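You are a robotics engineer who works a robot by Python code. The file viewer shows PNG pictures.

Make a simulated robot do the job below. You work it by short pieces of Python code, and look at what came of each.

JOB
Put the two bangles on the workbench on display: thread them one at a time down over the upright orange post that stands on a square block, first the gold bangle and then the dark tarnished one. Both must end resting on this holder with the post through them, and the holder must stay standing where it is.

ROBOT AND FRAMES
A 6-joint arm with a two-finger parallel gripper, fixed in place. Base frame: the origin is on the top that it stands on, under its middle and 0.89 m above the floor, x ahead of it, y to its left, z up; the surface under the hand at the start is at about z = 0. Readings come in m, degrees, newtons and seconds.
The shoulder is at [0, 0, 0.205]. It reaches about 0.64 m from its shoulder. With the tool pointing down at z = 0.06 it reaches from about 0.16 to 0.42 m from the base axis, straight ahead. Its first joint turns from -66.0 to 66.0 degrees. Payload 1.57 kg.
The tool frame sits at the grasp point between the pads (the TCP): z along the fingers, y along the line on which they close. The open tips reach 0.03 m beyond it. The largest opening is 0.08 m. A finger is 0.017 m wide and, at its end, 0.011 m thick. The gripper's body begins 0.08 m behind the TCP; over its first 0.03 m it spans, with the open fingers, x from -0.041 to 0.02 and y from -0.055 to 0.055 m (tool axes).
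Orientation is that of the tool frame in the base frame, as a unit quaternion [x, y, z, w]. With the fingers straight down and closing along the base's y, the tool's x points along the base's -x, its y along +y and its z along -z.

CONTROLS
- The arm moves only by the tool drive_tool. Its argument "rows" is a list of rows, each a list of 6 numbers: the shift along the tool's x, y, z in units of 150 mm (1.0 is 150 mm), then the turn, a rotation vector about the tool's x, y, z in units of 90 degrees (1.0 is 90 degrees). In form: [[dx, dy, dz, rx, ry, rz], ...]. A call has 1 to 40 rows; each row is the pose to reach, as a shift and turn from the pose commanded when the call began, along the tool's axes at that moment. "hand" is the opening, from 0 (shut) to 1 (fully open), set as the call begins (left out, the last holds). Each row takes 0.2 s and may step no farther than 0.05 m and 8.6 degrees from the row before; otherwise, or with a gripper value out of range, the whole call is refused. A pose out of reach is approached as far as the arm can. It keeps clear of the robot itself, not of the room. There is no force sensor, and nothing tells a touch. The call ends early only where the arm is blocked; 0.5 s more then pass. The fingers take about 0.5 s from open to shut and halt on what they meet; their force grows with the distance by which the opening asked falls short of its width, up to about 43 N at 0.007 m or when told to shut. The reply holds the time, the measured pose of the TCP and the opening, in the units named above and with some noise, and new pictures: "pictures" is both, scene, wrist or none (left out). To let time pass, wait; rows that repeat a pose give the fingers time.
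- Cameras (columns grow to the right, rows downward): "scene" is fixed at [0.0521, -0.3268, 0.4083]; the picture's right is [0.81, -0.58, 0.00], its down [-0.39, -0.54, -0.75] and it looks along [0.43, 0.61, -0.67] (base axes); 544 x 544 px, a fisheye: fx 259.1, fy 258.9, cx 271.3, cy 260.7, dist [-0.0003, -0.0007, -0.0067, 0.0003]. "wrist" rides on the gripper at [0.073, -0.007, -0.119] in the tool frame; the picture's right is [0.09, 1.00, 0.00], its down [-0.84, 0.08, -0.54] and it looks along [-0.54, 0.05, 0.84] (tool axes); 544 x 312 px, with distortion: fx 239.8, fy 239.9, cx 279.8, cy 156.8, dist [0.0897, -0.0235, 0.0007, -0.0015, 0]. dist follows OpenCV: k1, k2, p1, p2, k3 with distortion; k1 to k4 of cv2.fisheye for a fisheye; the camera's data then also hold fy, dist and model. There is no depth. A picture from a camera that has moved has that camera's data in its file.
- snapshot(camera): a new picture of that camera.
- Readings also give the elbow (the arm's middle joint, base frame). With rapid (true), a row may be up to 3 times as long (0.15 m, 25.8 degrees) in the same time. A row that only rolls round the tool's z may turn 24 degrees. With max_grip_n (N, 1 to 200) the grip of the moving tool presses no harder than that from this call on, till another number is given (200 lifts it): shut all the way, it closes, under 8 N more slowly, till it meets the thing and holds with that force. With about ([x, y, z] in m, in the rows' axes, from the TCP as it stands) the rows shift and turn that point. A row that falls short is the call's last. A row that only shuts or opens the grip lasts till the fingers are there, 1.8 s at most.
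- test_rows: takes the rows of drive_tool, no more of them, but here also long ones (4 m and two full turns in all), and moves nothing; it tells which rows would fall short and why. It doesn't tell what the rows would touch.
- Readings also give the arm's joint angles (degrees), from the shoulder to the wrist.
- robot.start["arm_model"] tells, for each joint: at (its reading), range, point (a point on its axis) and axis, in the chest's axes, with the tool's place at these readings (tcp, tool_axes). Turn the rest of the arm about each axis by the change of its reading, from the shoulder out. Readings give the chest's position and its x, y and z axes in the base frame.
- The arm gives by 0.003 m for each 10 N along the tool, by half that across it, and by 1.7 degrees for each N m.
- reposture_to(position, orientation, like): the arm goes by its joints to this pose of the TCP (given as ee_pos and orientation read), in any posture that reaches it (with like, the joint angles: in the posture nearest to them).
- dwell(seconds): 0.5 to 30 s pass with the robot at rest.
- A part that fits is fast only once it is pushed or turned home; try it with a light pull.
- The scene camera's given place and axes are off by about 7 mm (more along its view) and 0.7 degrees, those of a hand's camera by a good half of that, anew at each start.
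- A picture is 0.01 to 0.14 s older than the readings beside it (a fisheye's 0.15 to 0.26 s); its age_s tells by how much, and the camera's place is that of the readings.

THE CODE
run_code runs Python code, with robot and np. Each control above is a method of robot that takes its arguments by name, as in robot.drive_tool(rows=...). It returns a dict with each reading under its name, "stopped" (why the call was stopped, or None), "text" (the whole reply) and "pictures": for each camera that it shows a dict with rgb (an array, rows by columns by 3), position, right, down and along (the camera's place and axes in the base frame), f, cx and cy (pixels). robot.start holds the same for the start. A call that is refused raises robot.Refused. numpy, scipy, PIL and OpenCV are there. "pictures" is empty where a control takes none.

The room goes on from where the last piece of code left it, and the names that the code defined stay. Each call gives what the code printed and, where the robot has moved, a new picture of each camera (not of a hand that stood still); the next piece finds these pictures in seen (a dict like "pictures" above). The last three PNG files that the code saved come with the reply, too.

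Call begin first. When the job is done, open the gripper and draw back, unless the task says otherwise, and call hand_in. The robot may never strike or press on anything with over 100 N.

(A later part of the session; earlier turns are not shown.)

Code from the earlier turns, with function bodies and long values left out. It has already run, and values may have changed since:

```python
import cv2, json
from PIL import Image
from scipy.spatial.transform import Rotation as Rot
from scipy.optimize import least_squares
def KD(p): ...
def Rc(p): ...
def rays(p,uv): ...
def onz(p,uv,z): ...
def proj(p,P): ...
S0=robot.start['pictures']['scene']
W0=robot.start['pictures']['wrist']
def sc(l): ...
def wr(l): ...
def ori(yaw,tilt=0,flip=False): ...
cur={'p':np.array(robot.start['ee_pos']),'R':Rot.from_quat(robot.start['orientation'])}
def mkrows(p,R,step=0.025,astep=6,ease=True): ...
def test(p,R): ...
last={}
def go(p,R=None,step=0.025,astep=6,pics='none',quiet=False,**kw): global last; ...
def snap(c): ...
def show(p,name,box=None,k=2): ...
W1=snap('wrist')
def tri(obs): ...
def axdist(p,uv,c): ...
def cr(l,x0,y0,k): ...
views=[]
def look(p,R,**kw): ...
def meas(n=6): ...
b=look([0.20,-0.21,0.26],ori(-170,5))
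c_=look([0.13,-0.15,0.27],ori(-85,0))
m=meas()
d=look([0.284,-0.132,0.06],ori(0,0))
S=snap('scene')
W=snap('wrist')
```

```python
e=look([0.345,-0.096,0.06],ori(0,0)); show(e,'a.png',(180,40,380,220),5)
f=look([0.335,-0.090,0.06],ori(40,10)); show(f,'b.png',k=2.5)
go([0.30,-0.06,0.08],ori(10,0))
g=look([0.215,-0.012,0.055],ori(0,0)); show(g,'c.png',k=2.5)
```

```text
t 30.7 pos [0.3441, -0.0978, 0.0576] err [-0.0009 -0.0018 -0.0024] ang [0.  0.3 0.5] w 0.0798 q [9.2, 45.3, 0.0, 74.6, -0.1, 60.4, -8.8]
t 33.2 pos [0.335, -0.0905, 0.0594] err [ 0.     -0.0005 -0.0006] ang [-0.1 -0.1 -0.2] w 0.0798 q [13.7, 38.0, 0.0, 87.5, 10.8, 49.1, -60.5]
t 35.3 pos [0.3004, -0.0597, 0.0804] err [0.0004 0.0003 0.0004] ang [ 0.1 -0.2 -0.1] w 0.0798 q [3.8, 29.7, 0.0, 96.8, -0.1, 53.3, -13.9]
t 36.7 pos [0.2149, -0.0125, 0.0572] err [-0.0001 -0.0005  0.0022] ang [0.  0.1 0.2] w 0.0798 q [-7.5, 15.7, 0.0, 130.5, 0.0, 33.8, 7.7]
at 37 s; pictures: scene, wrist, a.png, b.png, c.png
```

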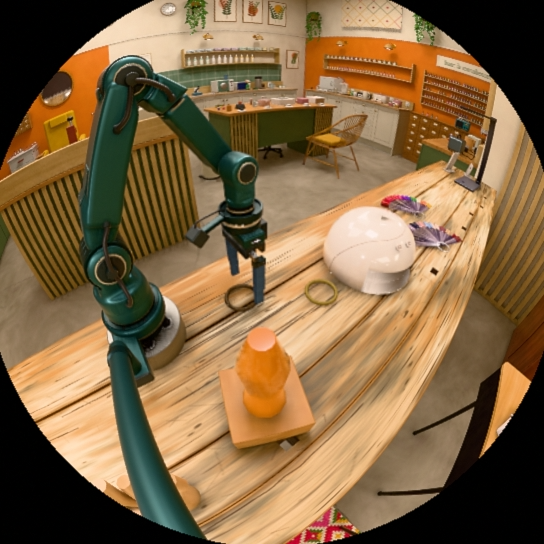

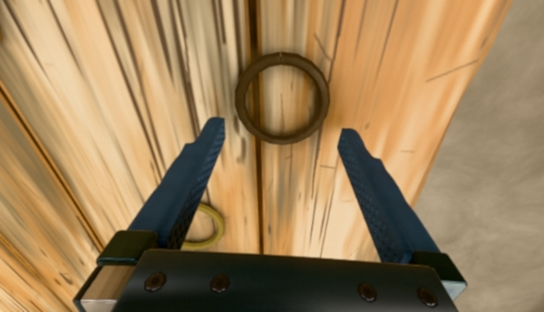

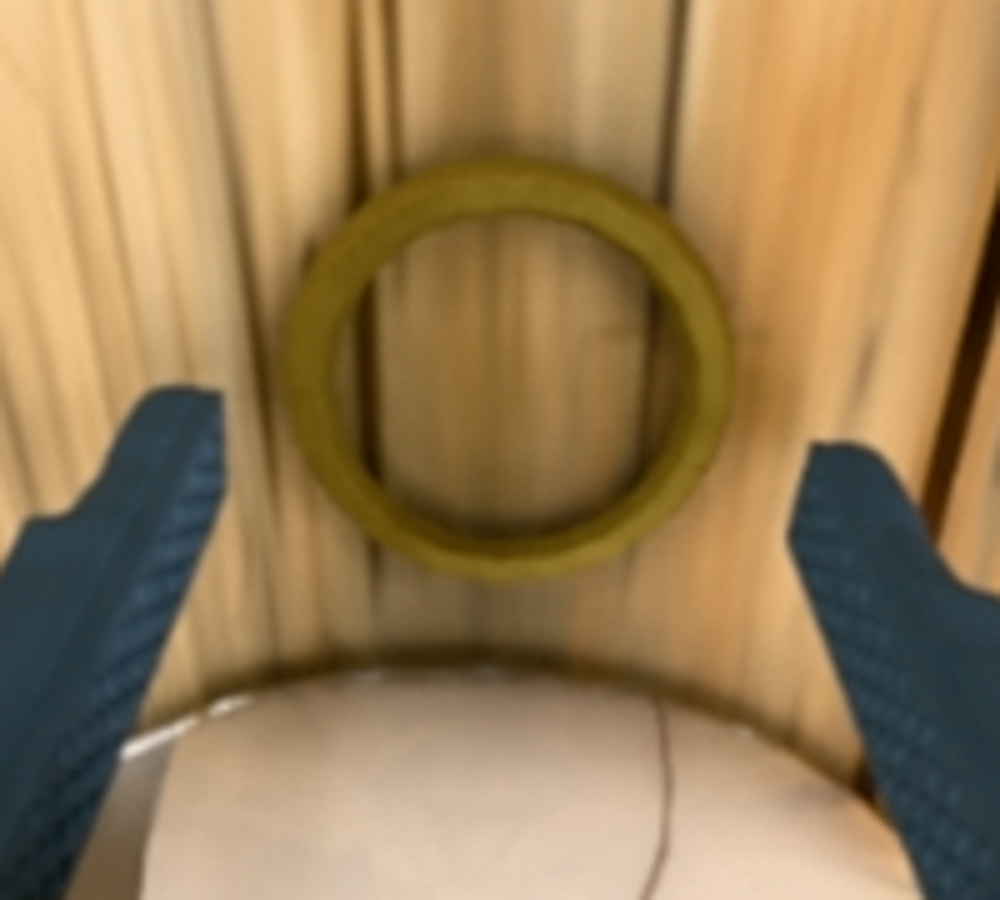

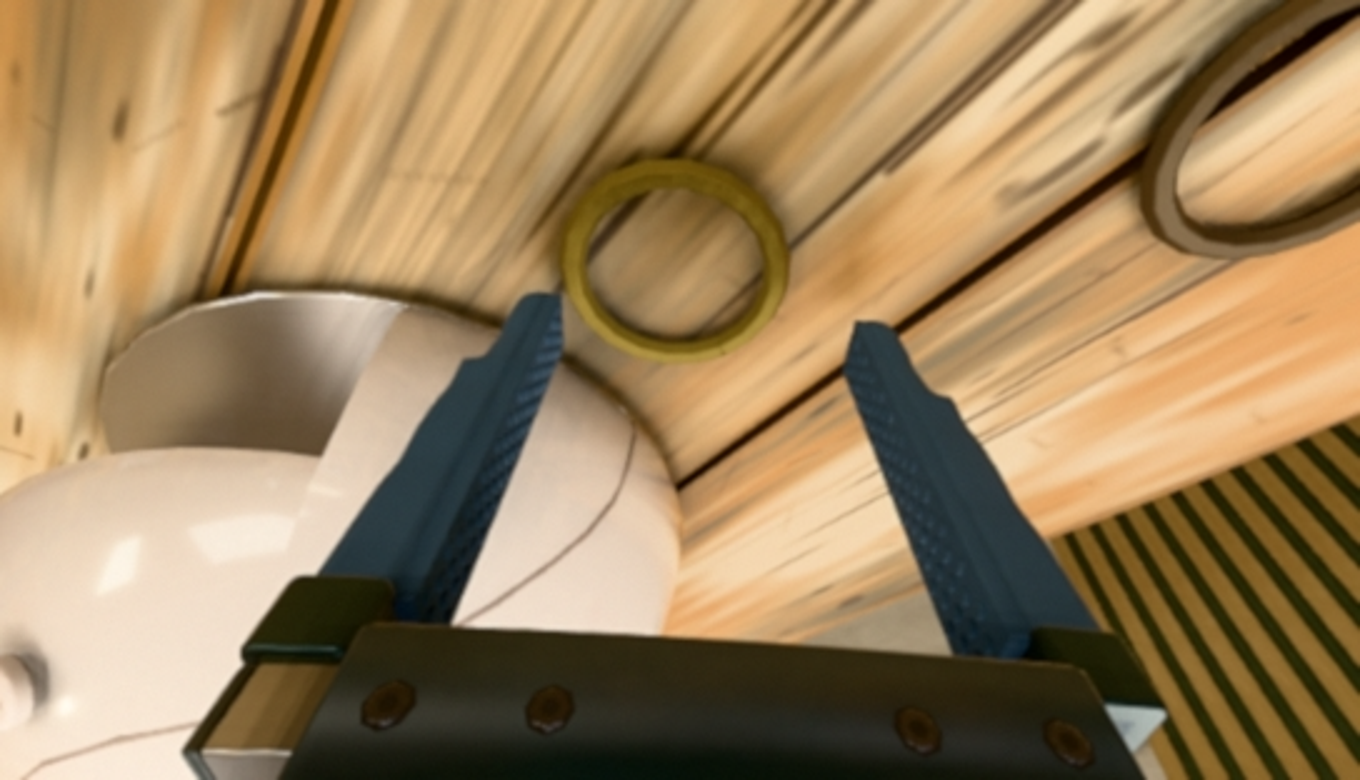

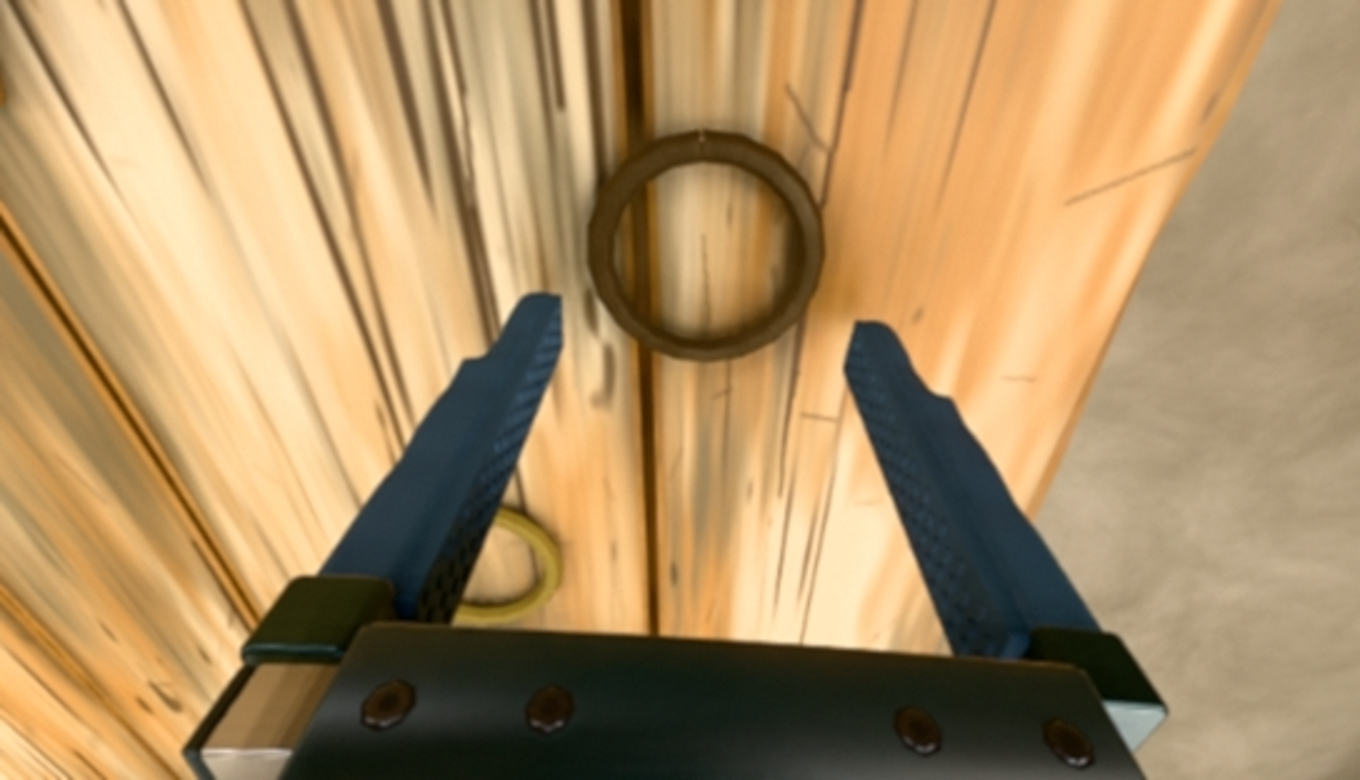

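```python
from scipy.ndimage import map_coordinates, gaussian_filter
W0=dict(W0);W1=dict(W1); Sg=snap('scene')
def corr(p,x):
    q=dict(p); R=Rc(p); q['position']=np.array(p['position'])+x[:3]@R
    R2=Rot.from_rotvec(x[3:6]).as_matrix()@R; q['right'],q['down'],q['along']=R2; return q
def lab(p):
    if '_lab' not in p: p['_lab']=cv2.cvtColor(p['rgb'].astype(np.float32)/255,cv2.COLOR_RGB2Lab)
    return p['_lab']
def prof(im,u,n,ts):
    P=u[None]+ts[:,None]*n[None]
    return np.stack([map_coordinates(im[...,k].astype(float),[P[:,1],P[:,0]],order=3,prefilter=False,mode='nearest') for k in range(3)],1)
def findedge(p,u,n,w=2.5,wt=(1,1,1),im=None):
    ts=np.arange(-w,w+.01,.1); im=p['rgb'] if im is None else im
    t=np.array([-n[1],n[0]]); pr=sum(prof(im,u+k*t,n,ts) for k in(-1,0,1))/3
    g=np.linalg.norm(np.gradient(pr,axis=0)*wt,axis=1)*10; i=np.argmax(g)
    if i<2 or i>len(ts)-3: return None,0
    return u+ts[i]*n,g[i]
# torus silhouettes
def torsil(p,C,Rm,r,side,ph,Rr=None):
    Rr=np.eye(3) if Rr is None else Rr
    e=np.c_[np.cos(ph),np.sin(ph),0*ph]@Rr.T; t=np.c_[-np.sin(ph),np.cos(ph),0*ph]@Rr.T
    M=C+Rm*e; v=M-p['position']; n=np.cross(t,v); n/=np.linalg.norm(n,axis=1)[:,None]; n*=np.sign((n*e).sum(1))[:,None]*side
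    return M+r*n,n
def raycirc(p,uv,C,Rm,Rr=None):
    # signed distance of rays from the centre circle (+ outside)
    Rr=np.eye(3) if Rr is None else Rr
    d=rays(p,uv)@Rr; o=(np.array(p['position'])-C)@Rr
    X=o+d*(-o[2]/d[:,2])[:,None]; ph=np.arctan2(X[:,1],X[:,0])
    for _ in range(4):
        e=np.c_[np.cos(ph),np.sin(ph),0*ph]; t=np.c_[-np.sin(ph),np.cos(ph),0*ph]; w=Rm*e-o
        wp=w-d*(w*d).sum(1)[:,None]; tp=t-d*(t*d).sum(1)[:,None]
        ph=ph-(wp*tp).sum(1)/((tp*tp).sum(1)*Rm)
    e=np.c_[np.cos(ph),np.sin(ph),0*ph]; w=Rm*e-o; wp=w-d*(w*d).sum(1)[:,None]
    return -np.linalg.norm(wp,axis=1)*np.sign((wp*e).sum(1)), np.linalg.norm(w,axis=1)
# hand-picked points
va,vb,vc,vd,ve,vf,vg=views
ims=[]
for v,cen in ((va,(272,135)),(vb,(278,135)),(vc,(262,130))):
    x0,y0=cen[0]-60,cen[1]-85; show(v,'v%d.png'%len(ims),(x0,y0,x0+120,y0+170),6); ims.append((x0,y0))
print(ims)
```

```text
[(212, 50), (218, 50), (202, 45)]
at 37 s; pictures: v0.png, v1.png, v2.png
```

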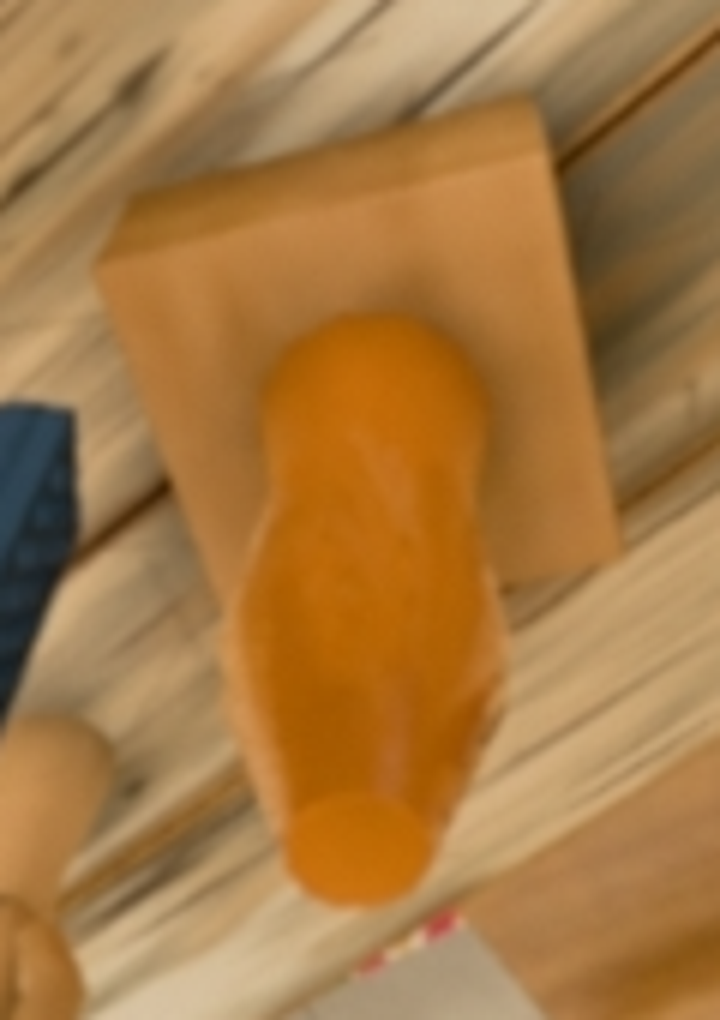

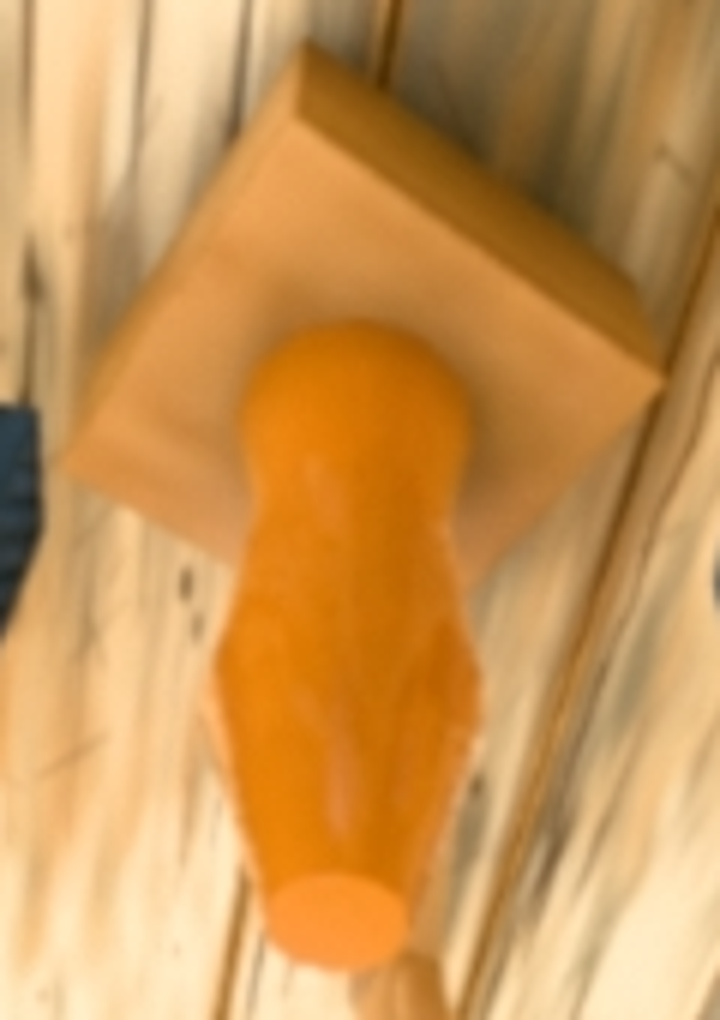

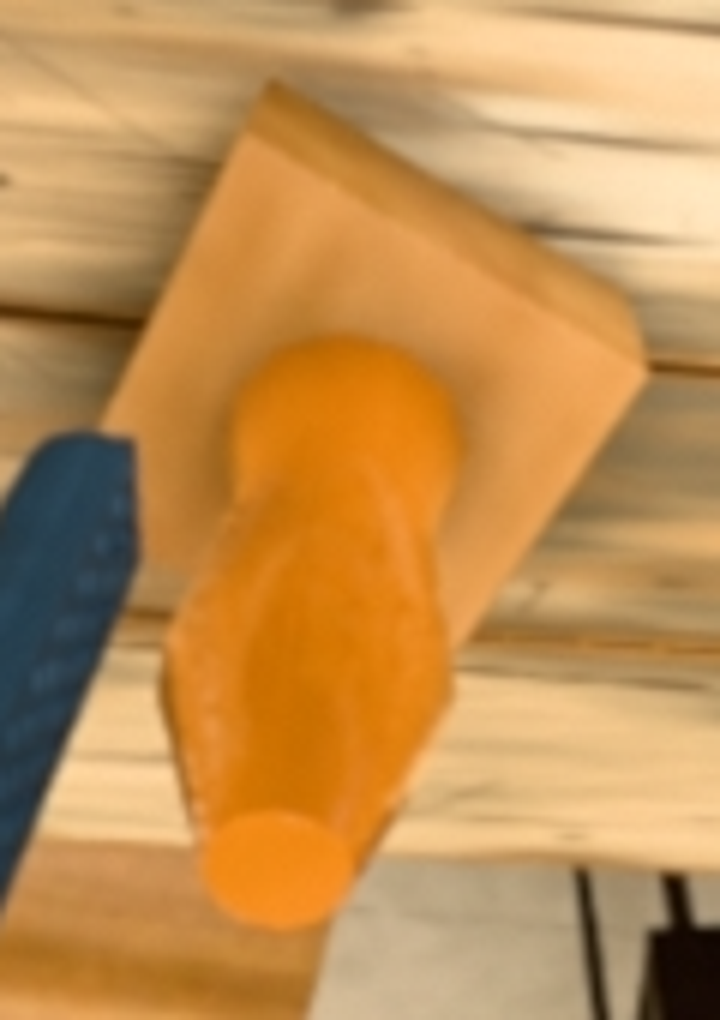

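```python
# points: name -> list of (view, uv)
obs=[]
def add(v,conv,d):
    for k,uv in d.items(): obs.append((v,k,np.array(conv([uv])[0])))
add(S0,sc,{'c1':(193,556),'c2':(556,480),'c3':(677,812),'c4':(272,918),'b4':(292,944),'b3':(650,855),'top':(407,395)})
add(W0,wr,{'c2':(338,106),'b2':(385,92)})
add(W1,lambda l:cr(l,195,60,6),{'c1':(124,214),'c2':(540,256),'c3':(502,514),'b1':(163,86),'b2':(543,127),'top':(253,892)})
add(va,lambda l:cr(l,212,50,6),{'c1':(94,267),'c2':(549,152),'c3':(622,558),'b1':(131,197),'b2':(535,95),'top':(359,851)})
add(vb,lambda l:cr(l,218,50,6),{'c2':(299,118),'c1':(58,465),'c3':(666,383),'b2':(306,39),'top':(338,921)})
add(vc,lambda l:cr(l,202,45,6),{'c1':(246,130),'c2':(649,371),'b1':(272,80),'top':(279,870)})
rings={'g0':[0.285,-0.132],'g1':[0.345,-0.096],'d':[0.201,-0.012]}
rv=[(S0,'g0'),(S0,'d'),(W0,'d'),(W1,'g0'),(vc,'g0'),(Sg,'g1'),(vd,'g1'),(ve,'g1'),(vf,'g1'),(vg,'d'),(vf,'d'),(vd,'d'),(vb,'d')]
fm=(ve['rgb'][...,2].astype(int)>ve['rgb'][...,0].astype(int)+10); fm[250:]=True
fm=cv2.dilate(fm.astype(np.uint8),np.ones((9,9)))>0
def ringedges(p,C,Rm,r,w=3,Rr=None,mask=True):
    out=[]; ph=np.linspace(0,2*np.pi,48,endpoint=False)
    for side in(1,-1):
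        X,n=torsil(p,C,Rm,r,side,ph,Rr); U=proj(p,X); N=proj(p,X+n*1e-4)-U; N/=np.linalg.norm(N,axis=1)[:,None]
        for u,nn in zip(U,N):
            H,Wd=p['rgb'].shape[:2]
            if not(4<u[0]<Wd-5 and 4<u[1]<H-5): continue
            if mask and p['model']!='fisheye' and fm[int(u[1]),int(u[0])]: continue
            ts=np.arange(-w,w+.01,.1); t=np.array([-nn[1],nn[0]]); pr=sum(prof(p['rgb'],u+k*t,nn,ts) for k in(-1,0,1))/3
            gr=np.gradient(pr[:,0]+pr[:,2])*10; i=np.argmax(gr)
            if 1<i<len(ts)-2 and gr[i]>12: out.append((*(u+ts[i]*nn),side))
    return np.array(out).reshape(-1,3)
def unpack(x):
    return dict(w=x[0:6],s=x[6:12],blk=x[12:17],top=x[17:20],zt=x[20],g0=x[21:23],g1=x[23:25],d=x[25:27],Rg=x[27],rg=x[28],Rd=x[29],rd=x[30])
x=np.r_[np.zeros(12),0.113,-0.228,np.radians(-20),0.11,0.054,0.1127,-0.228,0.216,0,rings['g0'],rings['g1'],rings['d'],0.031,0.0035,0.031,0.0035]
def cv(p,P): return corr(p,P['s'] if p['model']=='fisheye' else P['w'])
def pt(k,P):
    if k=='top': return P['top']
    bx,by,a,s,h=P['blk']; sx,sy={'1':(-1,1),'2':(1,1),'3':(1,-1),'4':(-1,-1)}[k[1]]
    return np.array([bx+s/2*(sx*np.cos(a)-sy*np.sin(a)),by+s/2*(sx*np.sin(a)+sy*np.cos(a)),h if k[0]=='c' else P['zt']])
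def rp(k,P):
    Rm,r=(P['Rd'],P['rd']) if k=='d' else (P['Rg'],P['rg']); return np.r_[P[k],P['zt']+r],Rm,r
def res(x,E):
    P=unpack(x); o=[]
    for v,k,uv in obs: o.append((proj(cv(v,P),pt(k,P))[0]-uv)/0.5)
    for (v,k),e in zip(rv,E):
        if len(e)==0: continue
        C,Rm,r=rp(k,P); dd,dist=raycirc(cv(v,P),e[:,:2],C,Rm); o.append((dd-e[:,2]*r)/dist*v['f']/1.2)
    o+= [x[0:3]/0.003,x[3:6]/0.006,x[6:9]/0.005,x[9:12]/0.01,[P['zt']/0.002]]
    return np.concatenate(o)
x=least_squares(res,x,args=([[]]*len(rv),),x_scale=0.001).x
for it in range(4):
    P=unpack(x); E=[ringedges(cv(v,P),*rp(k,P),w=4 if it<2 else 2.5) for v,k in rv]
    sol=least_squares(res,x,args=(E,),x_scale=0.001,loss='soft_l1'); x=sol.x
P=unpack(x); print(P); print([len(e) for e in E]); r_=res(x,E); print(np.std(r_[:2*len(obs)])*.5,np.median(abs(r_[2*len(obs):]))*1.2)
print('sd',np.sqrt(np.diag(np.linalg.inv(sol.jac.T@sol.jac))))
print('gold OD/ID',2*(P['Rg']+P['rg']),2*(P['Rg']-P['rg']),'dark',2*(P['Rd']+P['rd']),2*(P['Rd']-P['rd']))
c=P['top'][:2]
for v,a,b in [(W1,*cr([(175,690),(396,705)],195,60,6)),(va,*cr([(222,660),(511,665)],212,50,6)),(vb,*cr([(203,700),(487,712)],218,50,6)),(vc,*cr([(160,670),(457,695)],202,45,6)),(S0,*sc([(279,530),(553,525)]))]:
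    A=axdist(cv(v,P),a,c);B=axdist(cv(v,P),b,c); print(A,B,abs(A[0]-B[0]))
```

```text
{'w': array([ 0.0054, -0.0408, -0.0386,  0.1355,  0.0104,  0.0508]), 's': array([ 0.0052, -0.0114, -0.015 , -0.0019,  0.0056, -0.0101]), 'blk': array([ 0.1101, -0.2295, -0.3457,  0.1124,  0.0717]), 'top': array([ 0.1144, -0.2293,  0.228 ]), 'zt': np.float64(0.02132327439612696), 'g0': array([-1.2692, -2.9395]), 'g1': array([-0.6352, -5.1698]), 'd': array([ 1.6729, -3.6198]), 'Rg': np.float64(1.9217123027062346), 'rg': np.float64(-1.0949431685741855), 'Rd': np.float64(0.0464697595216559), 'rd': np.float64(0.9564732014925004)}
[7, 2, 2, 6, 3, 8, 1, 0, 0, 0, 0, 0, 1]
2.1909925234795993 4.123800459659938
sd [0.0027 0.004  0.0079 0.0057 0.0088 0.01   0.0033 0.0063 0.0077 0.0087
 0.0091 0.0098 0.0017 0.0012 0.0118 0.0016 0.0059 0.0019 0.0021 0.0069
 0.0057 0.372  0.4031 0.3184 0.8925 0.0414 0.0426 0.2551 0.2741 0.0009
 0.0288]
gold OD/ID 1.6535382682640982 6.03331094256084 dark 2.0058859220283125 -1.820006883941689
(-0.0298, 0.1907) (0.0286, 0.1849) 0.0584
(-0.0308, 0.1783) (0.0293, 0.172) 0.0601
(-0.0264, 0.1807) (0.0328, 0.1783) 0.0592
(-0.0331, 0.1781) (0.0287, 0.1691) 0.061799999999999994
(0.0282, 0.1914) (-0.028, 0.1832) 0.0562
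at 37 s; pictures: none, as the robot has not moved
```

```python
x0=np.r_[np.zeros(12),0.113,-0.228,np.radians(-20),0.11,0.054,0.1127,-0.228,0.216,0,rings['g0'],rings['g1'],rings['d'],0.031,0.0035,0.031,0.0035]
def res2(x,E): return np.r_[res(x,E),(x[21:]-x0[21:])/0.01]
x=least_squares(res2,x0,args=([[]]*len(rv),),x_scale=0.001).x
print(unpack(x))
for it in range(5):
    P=unpack(x); E=[ringedges(cv(v,P),*rp(k,P),w=4 if it<2 else 2.5) for v,k in rv]
    sol=least_squares(res2,x,args=(E,),x_scale=0.001,loss='soft_l1'); x=sol.x
P=unpack(x); print(P); print([len(e) for e in E]); r_=res(x,E); print(np.std(r_[:2*len(obs)])*.5,np.median(abs(r_[2*len(obs):]))*1.2)
print('sd',np.sqrt(np.diag(np.linalg.inv(sol.jac.T@sol.jac))))
print('gold OD/ID',2*(P['Rg']+P['rg']),2*(P['Rg']-P['rg']),'dark',2*(P['Rd']+P['rd']),2*(P['Rd']-P['rd']))
c=P['top'][:2]
for v,a,b in [(W1,*cr([(175,690),(396,705)],195,60,6)),(va,*cr([(222,660),(511,665)],212,50,6)),(vb,*cr([(203,700),(487,712)],218,50,6)),(vc,*cr([(160,670),(457,695)],202,45,6)),(S0,*sc([(279,530),(553,525)]))]:
    A=axdist(cv(v,P),a,c);B=axdist(cv(v,P),b,c); print(A,B,abs(A[0]-B[0]))
```

```text
{'w': array([-0.0008, -0.0048, -0.0033,  0.0074,  0.0089, -0.0055]), 's': array([-0.0059,  0.0034,  0.0046, -0.0001, -0.0138, -0.0075]), 'blk': array([ 0.1084, -0.2265, -0.3709,  0.1085,  0.0538]), 'top': array([ 0.1083, -0.2269,  0.2153]), 'zt': np.float64(-0.001307915832723029), 'g0': array([ 0.285, -0.132]), 'g1': array([ 0.345, -0.096]), 'd': array([ 0.201, -0.012]), 'Rg': np.float64(0.031), 'rg': np.float64(0.0035), 'Rd': np.float64(0.031), 'rd': np.float64(0.0035)}
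{'w': array([-0.0017, -0.0064, -0.002 ,  0.0072,  0.0031, -0.0005]), 's': array([-0.0065,  0.0047,  0.005 ,  0.0008, -0.0131,  0.0051]), 'blk': array([ 0.1092, -0.2276, -0.3603,  0.1091,  0.0508]), 'top': array([ 0.1086, -0.2272,  0.2129]), 'zt': np.float64(-0.006756133484978031), 'g0': array([ 0.2835, -0.1337]), 'g1': array([ 0.3426, -0.0988]), 'd': array([ 0.2007, -0.0148]), 'Rg': np.float64(0.03124361738747898), 'rg': np.float64(0.004608810125945365), 'Rd': np.float64(0.03176761311475368), 'rd': np.float64(0.004247588762196419)}
[96, 86, 89, 84, 94, 89, 68, 64, 64, 69, 40, 21, 32]
0.6051041607934063 0.441220544887529
sd [0.0005 0.0007 0.0008 0.0013 0.0015 0.0014 0.0013 0.0017 0.0013 0.0032
 0.0026 0.0029 0.0004 0.0003 0.0038 0.0004 0.001  0.0006 0.0006 0.0011
 0.001  0.0003 0.0004 0.0002 0.0003 0.0002 0.0002 0.0001 0.0001 0.0001
 0.0001]
gold OD/ID 0.07170485502684869 0.053269614523067235 dark 0.0720304037539002 0.055040048705114517
(-0.0252, 0.1644) (0.0288, 0.1602) 0.054
(-0.0274, 0.1657) (0.0269, 0.1634) 0.0543
(-0.0267, 0.1646) (0.0274, 0.1652) 0.0541
(-0.0266, 0.1698) (0.0282, 0.1632) 0.0548
(0.0264, 0.1728) (-0.0273, 0.172) 0.0537
at 37 s; pictures: none, as the robot has not moved
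```

```python
def toolcam(v):
    Rt=Rot.from_quat(v['q']); return Rt.inv().apply(np.array(v['position'])-v['ee']), (Rt.inv().as_matrix()@Rc(v).T).T
for v in views: print(toolcam(v)[0],toolcam(cv(v,P))[0])
def t2w(v,X): return v['ee']+Rot.from_quat(v['q']).apply(X)
tips=np.array([[.0085,-.04,.03],[-.0085,-.04,.03],[.0085,.04,.03],[-.0085,.04,.03]])
print('obs',np.array(cr([(220,392),(227,490),(812,443),(787,538)],180,40,5)))
print(proj(ve,t2w(ve,tips))); print(proj(cv(ve,P),t2w(ve,tips)))
am=robot.start['arm_model']; CH=np.array([0,0,0.205])
def fk(q):
    pts=np.array(am['point'],float); ax=np.array(am['axis'],float); T=np.array(am['tcp'],float); A=np.array(am['tool_axes'],float)
    for i in range(7):
        if i==2: continue
        r=Rot.from_rotvec(ax[i]/np.linalg.norm(ax[i])*np.radians(q[i]-am['at'][i])); o=pts[i].copy()
        pts[i+1:]=r.apply(pts[i+1:]-o)+o if i<6 else pts[i+1:]; 
        if i<6: ax[i+1:]=r.apply(ax[i+1:])
        T=r.apply(T-o)+o; A=r.apply(A)
    return T+CH,Rot.from_matrix(A.T),pts+CH
def ik(p,R,q0):
    idx=[0,1,3,4,5,6]
    def f(y):
        q=np.zeros(7);q[idx]=y;T,A,_=fk(q);return np.r_[T-p,(A.inv()*R).as_rotvec()*0.2]
    s=least_squares(f,np.array(q0,float)[idx]);q=np.zeros(7);q[idx]=s.x;return q,np.linalg.norm(s.fun)
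print(fk(last['joint angles'])[0],last['ee_pos'])
for nm,C,yaws in(('gold',[0.343,-0.099,0.004],(80,100,120)),('dark',[0.2,-0.015,0.004],(40,60,80)),('postlow',[0.109,-0.227,0.058],(0,15,30,45)),('posthi',[0.109,-0.227,0.24],(0,15,30,45))):
    for yw in yaws:
        R=ori(yw,-45); p=np.array(C)-R.apply([0,0,0.0265]); q,er=ik(p,R,[0,30,0,90,30,80,-40]); print(nm,yw,q.round(0),round(er,4),fk(q)[2][5])
```

```text
[ 0.0722 -0.0081 -0.1189] [ 0.0785 -0.0104 -0.1171]
[ 0.0718 -0.0052 -0.1203] [ 0.0781 -0.0075 -0.1185]
[ 0.0732 -0.0068 -0.1189] [ 0.0794 -0.0091 -0.1171]
[ 0.0722 -0.0078 -0.1204] [ 0.0785 -0.0101 -0.1186]
[ 0.0721 -0.0059 -0.1197] [ 0.0784 -0.0082 -0.1179]
[ 0.0756 -0.0066 -0.1197] [ 0.0818 -0.0089 -0.1179]
[ 0.0742 -0.0077 -0.1177] [ 0.0805 -0.01   -0.1159]
obs [[223.6 118. ]
 [225.  137.6]
 [342.  128.2]
 [337.  147.2]]
[[219.1971 110.132 ]
 [220.4498 133.2777]
 [339.2196 120.4364]
 [333.7576 142.4238]]
[[223.3479 118.7027]
 [224.4076 140.9759]
 [341.8399 128.4704]
 [336.3272 149.7021]]
[ 0.2145 -0.0126  0.0556] [0.2149, -0.0125, 0.0572]
gold 80 [-15.  63.   0.  76. -43.  70. -39.] 0.0 [0.3725 0.0684 0.1741]
gold 100 [-15.  51.   0. 107. -65.  51. -29.] 0.0 [0.3135 0.0684 0.1741]
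gold 120 [  -9.   43.    0.  129. -103.   42.  -12.] 0.0 [0.258  0.0482 0.1741]
dark 40 [-23.  56.   0.  88. -12.  80. -10.] 0.0 [0.3302 0.0943 0.1741]
dark 60 [-32.  51.   0. 102. -21.  69. -13.] 0.0 [0.285  0.1322 0.1741]
dark 80 [-41.  45.   0. 119. -32.  58. -12.] 0.0 [0.2295 0.1524 0.1741]
postlow 0 [ 33.  50.   0.  83. -23.  87. -24.] 0.0 [ 0.279  -0.227   0.2281]
postlow 15 [ 28.  44.   0.  98. -30.  76. -26.] 0.0 [ 0.2732 -0.183   0.2281]
postlow 30 [ 23.  37.   0. 114. -38.  66. -25.] 0.0 [ 0.2562 -0.142   0.2281]
postlow 45 [ 19.  30.   0. 130. -50.  56. -22.] 0.0 [ 0.2292 -0.1068  0.2281]
posthi 0 [ 34.  41.   0.  48. -30. 128. -44.] 0.0 [ 0.279  -0.227   0.4101]
posthi 15 [ 28.  29.   0.  69. -32. 115. -48.] 0.0 [ 0.2732 -0.183   0.4101]
posthi 30 [ 23.  18.   0.  87. -35. 104. -52.] 0.0 [ 0.2562 -0.142   0.4101]
posthi 45 [ 18.   7.   0. 102. -39.  94. -57.] 0.0 [ 0.2292 -0.1068  0.4101]
at 37 s; pictures: none, as the robot has not moved
```

```python
off0=np.array([0.073,-0.007,-0.119])
RcT=Rot.from_matrix([toolcam(v)[1] for v in views]).mean().as_matrix()
W0['cmd']=(np.array(robot.start['ee_pos']),Rot.from_quat(robot.start['orientation'])); W0['ee']=W0['cmd'][0]; W0['q']=W0['cmd'][1].as_quat()
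W1['cmd']=(np.array([0.22,-0.06,0.27]),ori(-110,20)); W1['ee']=np.array([0.2193,-0.0622,0.2706]); W1['q']=W1['cmd'][1].as_quat()
allv=[W0,W1]+views
for v in allv:
    Rt=Rot.from_matrix(Rc(v).T@RcT)
    print('cam-cmd',np.array(v['position'])-v['cmd'][1].apply(off0)-v['cmd'][0],'ee-cmd',v['ee']-v['cmd'][0],'rot',np.degrees((v['cmd'][1].inv()*Rt).as_rotvec()).round(2),np.degrees((v['cmd'][1].inv()*Rot.from_quat(v['q'])).as_rotvec()).round(2))
def mkcam(v,p,R):
    q=dict(v); q['position']=p+R.apply(off0); q['right'],q['down'],q['along']=R.apply(RcT); return q
def fitmode(mode):
    global cv
    def cv(p,P):
        if p['model']=='fisheye': return corr(p,P['s'])
        if mode=='cmd': p=mkcam(p,*p['cmd'])
        if mode=='ee': p=mkcam(p,p['ee'],Rot.from_quat(p['q']))
        return corr(p,P['w'])
    s=least_squares(res2,x,args=(E,),x_scale=0.001,loss='soft_l1'); r_=res(s.x,E)
    print(mode,s.cost,np.std(r_[:2*len(obs)])*.5,unpack(s.x)); return s.x
for m in('ee','cmd','cam'): fitmode(m)
```

```text
cam-cmd [-0.0005 -0.0008  0.0011] ee-cmd [0. 0. 0.] rot [-0.05  0.04  0.05] [0. 0. 0.]
cam-cmd [ 0.0018 -0.001  -0.001 ] ee-cmd [-0.0007 -0.0022  0.0006] rot [0.35 0.   0.05] [ 0. -0.  0.]
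cam-cmd [-0.0019 -0.002  -0.0011] ee-cmd [ 0.     -0.0025 -0.001 ] rot [-0.22  0.19 -0.13] [-0.26  0.01 -0.05]
cam-cmd [-0.0004 -0.003   0.0007] ee-cmd [ 0.0001 -0.0008 -0.0006] rot [-0.   -0.03  0.3 ] [-0.01 -0.07  0.23]
cam-cmd [-0.0017 -0.0019 -0.0002] ee-cmd [-0.0016 -0.0016 -0.0004] rot [-0.27  0.13  0.23] [-0.25  0.23  0.22]
cam-cmd [-0.001  -0.0023  0.0009] ee-cmd [-0.0022 -0.0019 -0.0008] rot [0.03 0.22 0.34] [0.   0.23 0.34]
cam-cmd [ 0.0002  0.0001 -0.0014] ee-cmd [-0.0011 -0.0014 -0.0024] rot [0.01 0.2  0.42] [0.   0.23 0.34]
cam-cmd [-0.0022 -0.0021 -0.0005] ee-cmd [ 0.0001 -0.0006 -0.0006] rot [-0.13 -0.01  0.02] [-0.12 -0.06  0.08]
cam-cmd [-0.0008 -0.0012  0.0012] ee-cmd [ 0.     -0.0006  0.0022] rot [-0.17  0.11  0.2 ] [-0.11  0.23  0.23]
ee 176.66344762599607 0.49922478555491484 {'w': array([ 0.0007, -0.0005, -0.0108,  0.0078,  0.0084, -0.0019]), 's': array([-0.004 , -0.0024, -0.0018, -0.0021, -0.0092,  0.0011]), 'blk': array([ 0.1099, -0.2276, -0.3617,  0.1089,  0.0611]), 'top': array([ 0.1099, -0.2276,  0.2229]), 'zt': np.float64(0.0036035207805062753), 'g0': array([ 0.2843, -0.1338]), 'g1': array([ 0.3421, -0.0977]), 'd': array([ 0.2018, -0.0132]), 'Rg': np.float64(0.031196478368008228), 'rg': np.float64(0.004578509400249479), 'Rd': np.float64(0.03166020688175511), 'rd': np.float64(0.004357155197965033)}
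cmd 194.6854003533423 0.6400265116931223 {'w': array([-0.0007, -0.0033, -0.0063,  0.0071,  0.0036, -0.001 ]), 's': array([-0.0057, -0.0004,  0.0025, -0.0005, -0.0111,  0.0064]), 'blk': array([ 0.1105, -0.2263, -0.3571,  0.1088,  0.0565]), 'top': array([ 0.1101, -0.2261,  0.2185]), 'zt': np.float64(-0.000892524158453017), 'g0': array([ 0.2848, -0.1322]), 'g1': array([ 0.3437, -0.0966]), 'd': array([ 0.2016, -0.013 ]), 'Rg': np.float64(0.031226065043400413), 'rg': np.float64(0.004576122644649262), 'Rd': np.float64(0.03169374472340607), 'rd': np.float64(0.004183231527119914)}
cam 180.9168883746968 0.6051041409399552 {'w': array([-0.0017, -0.0064, -0.002 ,  0.0072,  0.0031, -0.0005]), 's': array([-0.0065,  0.0047,  0.005 ,  0.0008, -0.0131,  0.0051]), 'blk': array([ 0.1092, -0.2276, -0.3603,  0.1091,  0.0508]), 'top': array([ 0.1086, -0.2272,  0.2129]), 'zt': np.float64(-0.0067561334127247295), 'g0': array([ 0.2835, -0.1337]), 'g1': array([ 0.3426, -0.0988]), 'd': array([ 0.2007, -0.0148]), 'Rg': np.float64(0.031243617355333344), 'rg': np.float64(0.00460881011862524), 'Rd': np.float64(0.031767613095144184), 'rd': np.float64(0.004247588756210918)}
at 37 s; pictures: none, as the robot has not moved
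```

```python
tipobs=np.array(cr([(220,392),(227,490),(812,443),(787,538)],180,40,5))
I0=mkcam(ve,np.zeros(3),Rot.identity())
for i,v in enumerate(allv):
    v['_i']=i; Rt=Rot.from_matrix(Rc(v).T@RcT)
    v['_R']=Rot.concatenate([Rt,Rot.from_quat(v['q'])]).mean()
    v['_p']=(np.array(v['position'])-Rt.apply(off0)+v['ee']+v['cmd'][0]+[-0.0005,-0.0012,0])/3
def cv(p,P):
    if p['model']=='fisheye': return corr(p,P['s'])
    dv=P['dv'][p['_i']] if '_i' in p else np.zeros(6)
    return corr(mkcam(p,p['_p']+dv[:3],p['_R']*Rot.from_rotvec(dv[3:])),P['w'])
_un=unpack
def unpack(x):
    P=dict(w=x[0:6],s=x[6:12],blk=x[12:17],top=x[17:20],zt=x[20],g0=x[21:23],g1=x[23:25],d=x[25:27],Rg=x[27],rg=x[28],Rd=x[29],rd=x[30],hw=x[31],dv=x[32:].reshape(-1,6)); return P
def res3(x,E):
    P=unpack(x); hw=P['hw']; T=np.array([[hw,-.04,.03],[-hw,-.04,.03],[hw,.04,.03],[-hw,.04,.03]])
    return np.r_[res(x,E),((proj(corr(I0,P['w']),T)-tipobs)/0.6).ravel(),(hw-0.008)/0.001,(P['dv'][:,:3]/0.0007).ravel(),(P['dv'][:,3:]/0.0015).ravel()]
x3=np.r_[x,0.008,np.zeros(6*len(allv))]
sol=least_squares(res3,x3,args=(E,),x_scale=0.001,loss='soft_l1',f_scale=2); x3=sol.x; P=unpack(x3)
print({k:v for k,v in P.items()}); r_=res(x3,E); print(np.std(r_[:2*len(obs)])*.5)
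print('sd',np.sqrt(np.diag(np.linalg.inv(sol.jac.T@sol.jac)))[:32])
print(proj(corr(I0,P['w']),np.array([[P['hw'],-.04,.03],[-P['hw'],-.04,.03],[P['hw'],.04,.03],[-P['hw'],.04,.03]]))-tipobs)
c=P['top'][:2]
for v,a,b in [(W1,*cr([(175,690),(396,705)],195,60,6)),(va,*cr([(222,660),(511,665)],212,50,6)),(vb,*cr([(203,700),(487,712)],218,50,6)),(vc,*cr([(160,670),(457,695)],202,45,6)),(S0,*sc([(279,530),(553,525)]))]:
    A=axdist(cv(v,P),a,c);B=axdist(cv(v,P),b,c); print(A,B,abs(A[0]-B[0]))
show(vg,'a.png',(222,40,342,160),8); show(vf,'b.png',(440,0,544,110),8); show(vd,'c.png',(420,0,544,80),8)
```

```text
{'w': array([-0.0013, -0.0032, -0.0038,  0.0037,  0.002 , -0.0001]), 's': array([-0.0044,  0.0031,  0.0034, -0.0029, -0.0101,  0.0034]), 'blk': array([ 0.1104, -0.2274, -0.3601,  0.1087,  0.0542]), 'top': array([ 0.1098, -0.2276,  0.216 ]), 'zt': np.float64(-0.0027758592748535474), 'g0': array([ 0.2839, -0.1335]), 'g1': array([ 0.3427, -0.098 ]), 'd': array([ 0.2018, -0.0139]), 'Rg': np.float64(0.03104968530697886), 'rg': np.float64(0.004593107660762906), 'Rd': np.float64(0.03157242662314776), 'rd': np.float64(0.004279250130717739), 'hw': np.float64(0.007616722458244203), 'dv': array([[ 0.0003, -0.0003,  0.0004,  0.0002, -0.0004,  0.0004],
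       [-0.0005,  0.0001, -0.0006,  0.0009,  0.0004,  0.0006],
       [ 0.0003, -0.0003,  0.    , -0.0003, -0.0001, -0.0004],
       [ 0.0012,  0.0001, -0.    ,  0.0005,  0.0011, -0.001 ],
       [ 0.    , -0.0003,  0.    , -0.001 , -0.0006,  0.0006],
       [-0.0004,  0.0002,  0.0006, -0.0001, -0.0006, -0.0003],
       [-0.0003,  0.0002, -0.0003,  0.    , -0.0001,  0.    ],
       [-0.0004, -0.0003, -0.0001, -0.0004,  0.0003,  0.0003],
       [ 0.0001,  0.0004,  0.0004, -0.0001, -0.0001,  0.    ]])}
0.3288128722219881
sd [0.0005 0.0004 0.0007 0.0022 0.0023 0.0021 0.0012 0.0015 0.0013 0.0028
 0.0025 0.0029 0.0005 0.0005 0.0036 0.0004 0.001  0.0006 0.0007 0.0008
 0.0009 0.0005 0.0005 0.0006 0.0004 0.0004 0.0004 0.0001 0.0001 0.0001
 0.0001 0.0002]
[[ 0.7975  0.2343]
 [ 0.2249  0.5112]
 [-0.8107 -0.1112]
 [-0.7151 -0.1756]]
(-0.0264, 0.1676) (0.0275, 0.1634) 0.0539
(-0.0268, 0.1703) (0.0271, 0.1684) 0.0539
(-0.0273, 0.1666) (0.0268, 0.1669) 0.0541
(-0.0265, 0.1732) (0.0282, 0.1668) 0.0547
(0.0263, 0.1764) (-0.0273, 0.1748) 0.0536
at 37 s; pictures: a.png, b.png, c.png
```

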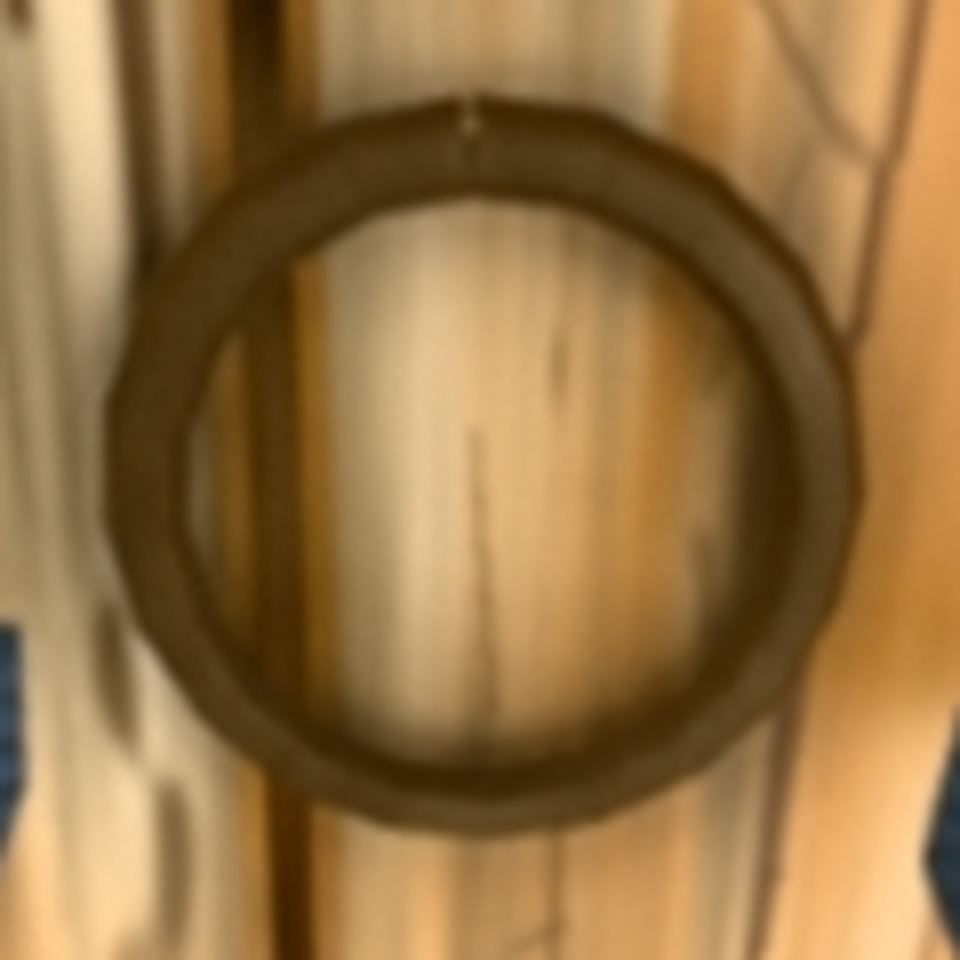

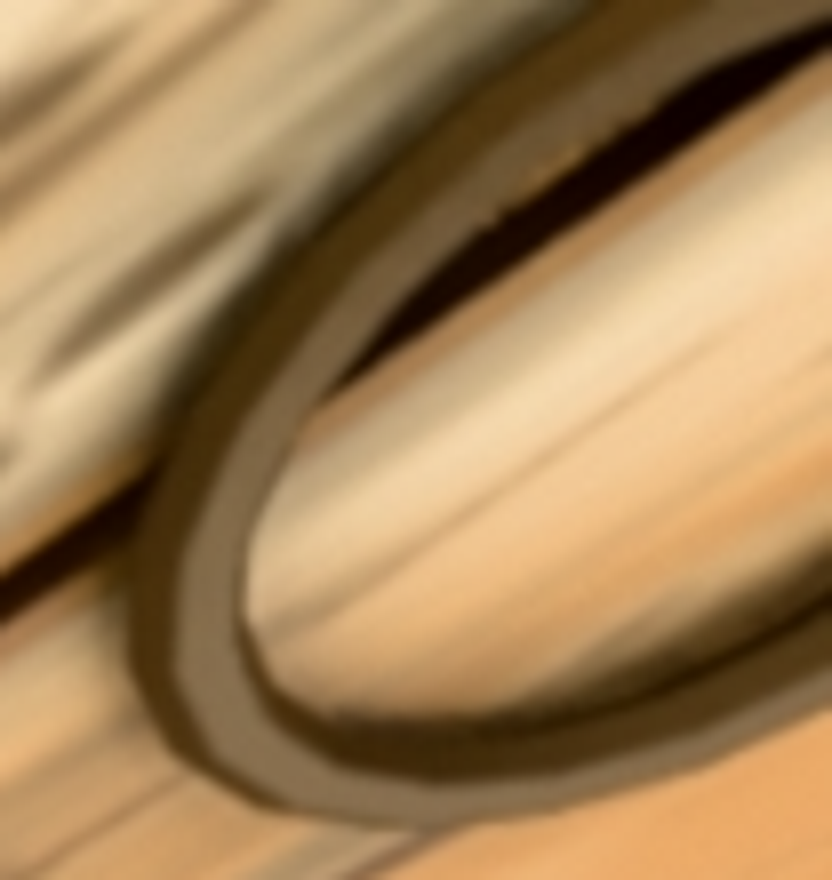

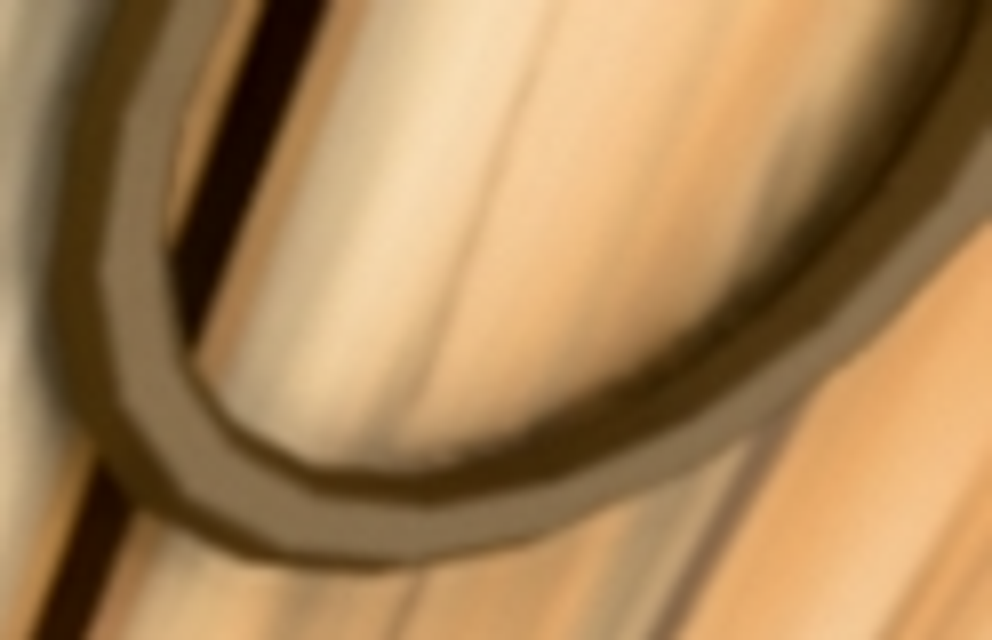

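```python
print('lamp edge',onz(cv(ve,P),cr([(480,668),(130,745),(860,790)],180,40,5),0.0),onz(cv(vf,P),wr([(410,305),(565,355),(640,420),(680,490)]),0.0))
G=np.array([-0.0052,0,0.0272])  # bangle centre in tool frame
def gp(C,R): return np.array(C,float)-R.apply(G)
go([0.25,-0.04,0.14],ori(20,0))
Rg=ori(108,-45)
test(gp([0.3427,-0.098,0.08],Rg),Rg)
go(gp([0.3427,-0.098,0.08],Rg),Rg,astep=5)
```

```text
lamp edge [[ 0.4004 -0.0979  0.    ]
 [ 0.4242 -0.1635  0.    ]
 [ 0.4237 -0.0208  0.    ]] [[ 0.4153 -0.1478  0.    ]
 [ 0.3965 -0.1003  0.    ]
 [ 0.4023 -0.06    0.    ]
 [ 0.4229 -0.0186  0.    ]]
t 38.6 pos [0.2491, -0.042, 0.14] err [-0.0009 -0.002   0.    ] ang [-0.5  0.  -0. ] w 0.0798 q [0.6, 11.3, 0.0, 106.1, 0.4, 62.6, -20.8]
every row is in reach
t 43.1 pos [0.3377, -0.084, 0.1028] err [-0.0002 -0.0008 -0.0001] ang [-0.4 -0.1 -0. ] w 0.0798 q [-15.1, 32.3, 0.0, 114.3, -62.7, 52.5, -44.2]
at 43 s; pictures: scene, wrist
```

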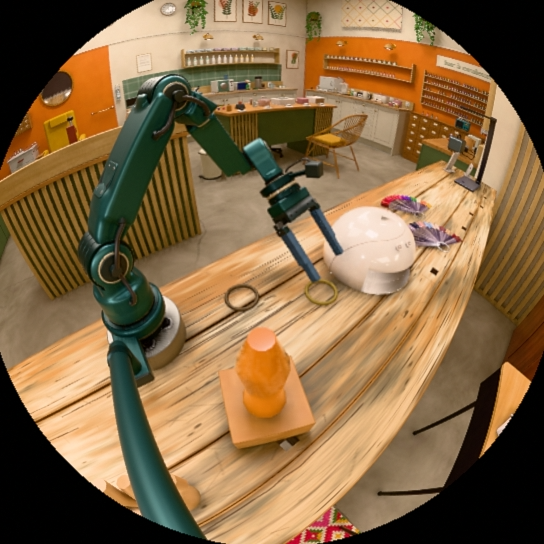

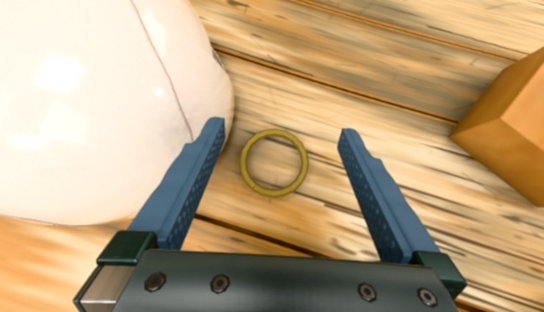

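```python
def wcam(w,p=None,R=None):
    if p is None: p,R=cur['p'],cur['R']
    return corr(mkcam(w,np.array(p),R),P['w'])
def fitring(cam,C0,Rm,r,free_rot=False,Rr0=None,mask=True,w=4,keep=None):
    Rr0=np.eye(3) if Rr0 is None else Rr0
    y=np.r_[C0,0,0.]
    def RR(y): return Rr0@Rot.from_rotvec([y[3],y[4],0]).as_matrix()
    for it in range(5):
        e=ringedges(cam,y[:3],Rm,r,w=w if it<2 else 2.5,Rr=RR(y),mask=mask)
        if keep is not None: e=e[keep(e)]
        def f(y):
            dd,dist=raycirc(cam,e[:,:2],y[:3],Rm,RR(y)); return np.r_[(dd-e[:,2]*r)/dist*cam['f']/0.6,y[3:]/(0.3 if free_rot else 1e-4),(y[:3]-C0)/0.02]
        s=least_squares(f,y,x_scale=0.001,loss='soft_l1'); y=s.x
    return y[:3],RR(y),e,np.median(abs(s.fun))*.6
def overlay(cam,name,box,k,curves=(),pts=()):
    im=cv2.resize(np.ascontiguousarray(cam['rgb'][box[1]:box[3],box[0]:box[2]]),None,fx=k,fy=k,interpolation=cv2.INTER_CUBIC)
    T=lambda U:np.round((np.array(U)[:,:2]-box[:2]+.5)*k-.5).astype(np.int32)
    for X,col in curves: cv2.polylines(im,[T(proj(cam,X))],True,col,1,cv2.LINE_AA)
    for U,col in pts:
        for u in T(U): cv2.circle(im,tuple(map(int,u)),2,col,-1)
    Image.fromarray(im).save(name)
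PH=np.linspace(0,2*np.pi,60)
def circ(C,r,Rr=np.eye(3)): return np.array(C)+r*np.c_[np.cos(PH),np.sin(PH),0*PH]@Rr.T
Rg=ori(120,-45)
go(gp([0.3427,-0.098,0.06],Rg),Rg,astep=4)
go(gp([0.3427,-0.098,0.03],Rg),Rg,step=0.01); robot.dwell(seconds=0.5)
w=wcam(snap('wrist')); C,Rr,e_,m=fitring(w,np.array([0.3427,-0.098,0.002]),P['Rg'],P['rg']); print(C,len(e_),m)
overlay(w,'a.png',(180,60,380,220),5,[(circ(C,P['Rg']),(255,0,0))],[(e_,(0,255,255))])
```

```text
t 44.5 pos [0.3343, -0.0862, 0.0836] err [-0.0006 -0.0017  0.0007] ang [-0.2  0.2  0.1] w 0.0798 q [-10.4, 29.7, 0.0, 128.9, -86.7, 42.1, -30.9]
t 45.6 pos [0.3332, -0.0854, 0.0536] err [-0.0017 -0.0009  0.0007] ang [-0.2  0.2  0.1] w 0.0798 q [-9.7, 35.9, 0.0, 129.3, -94.6, 42.1, -21.2]
[ 0.3446 -0.0979  0.0023] 81 0.5769508852513597
at 46 s; pictures: scene, wrist, a.png
```

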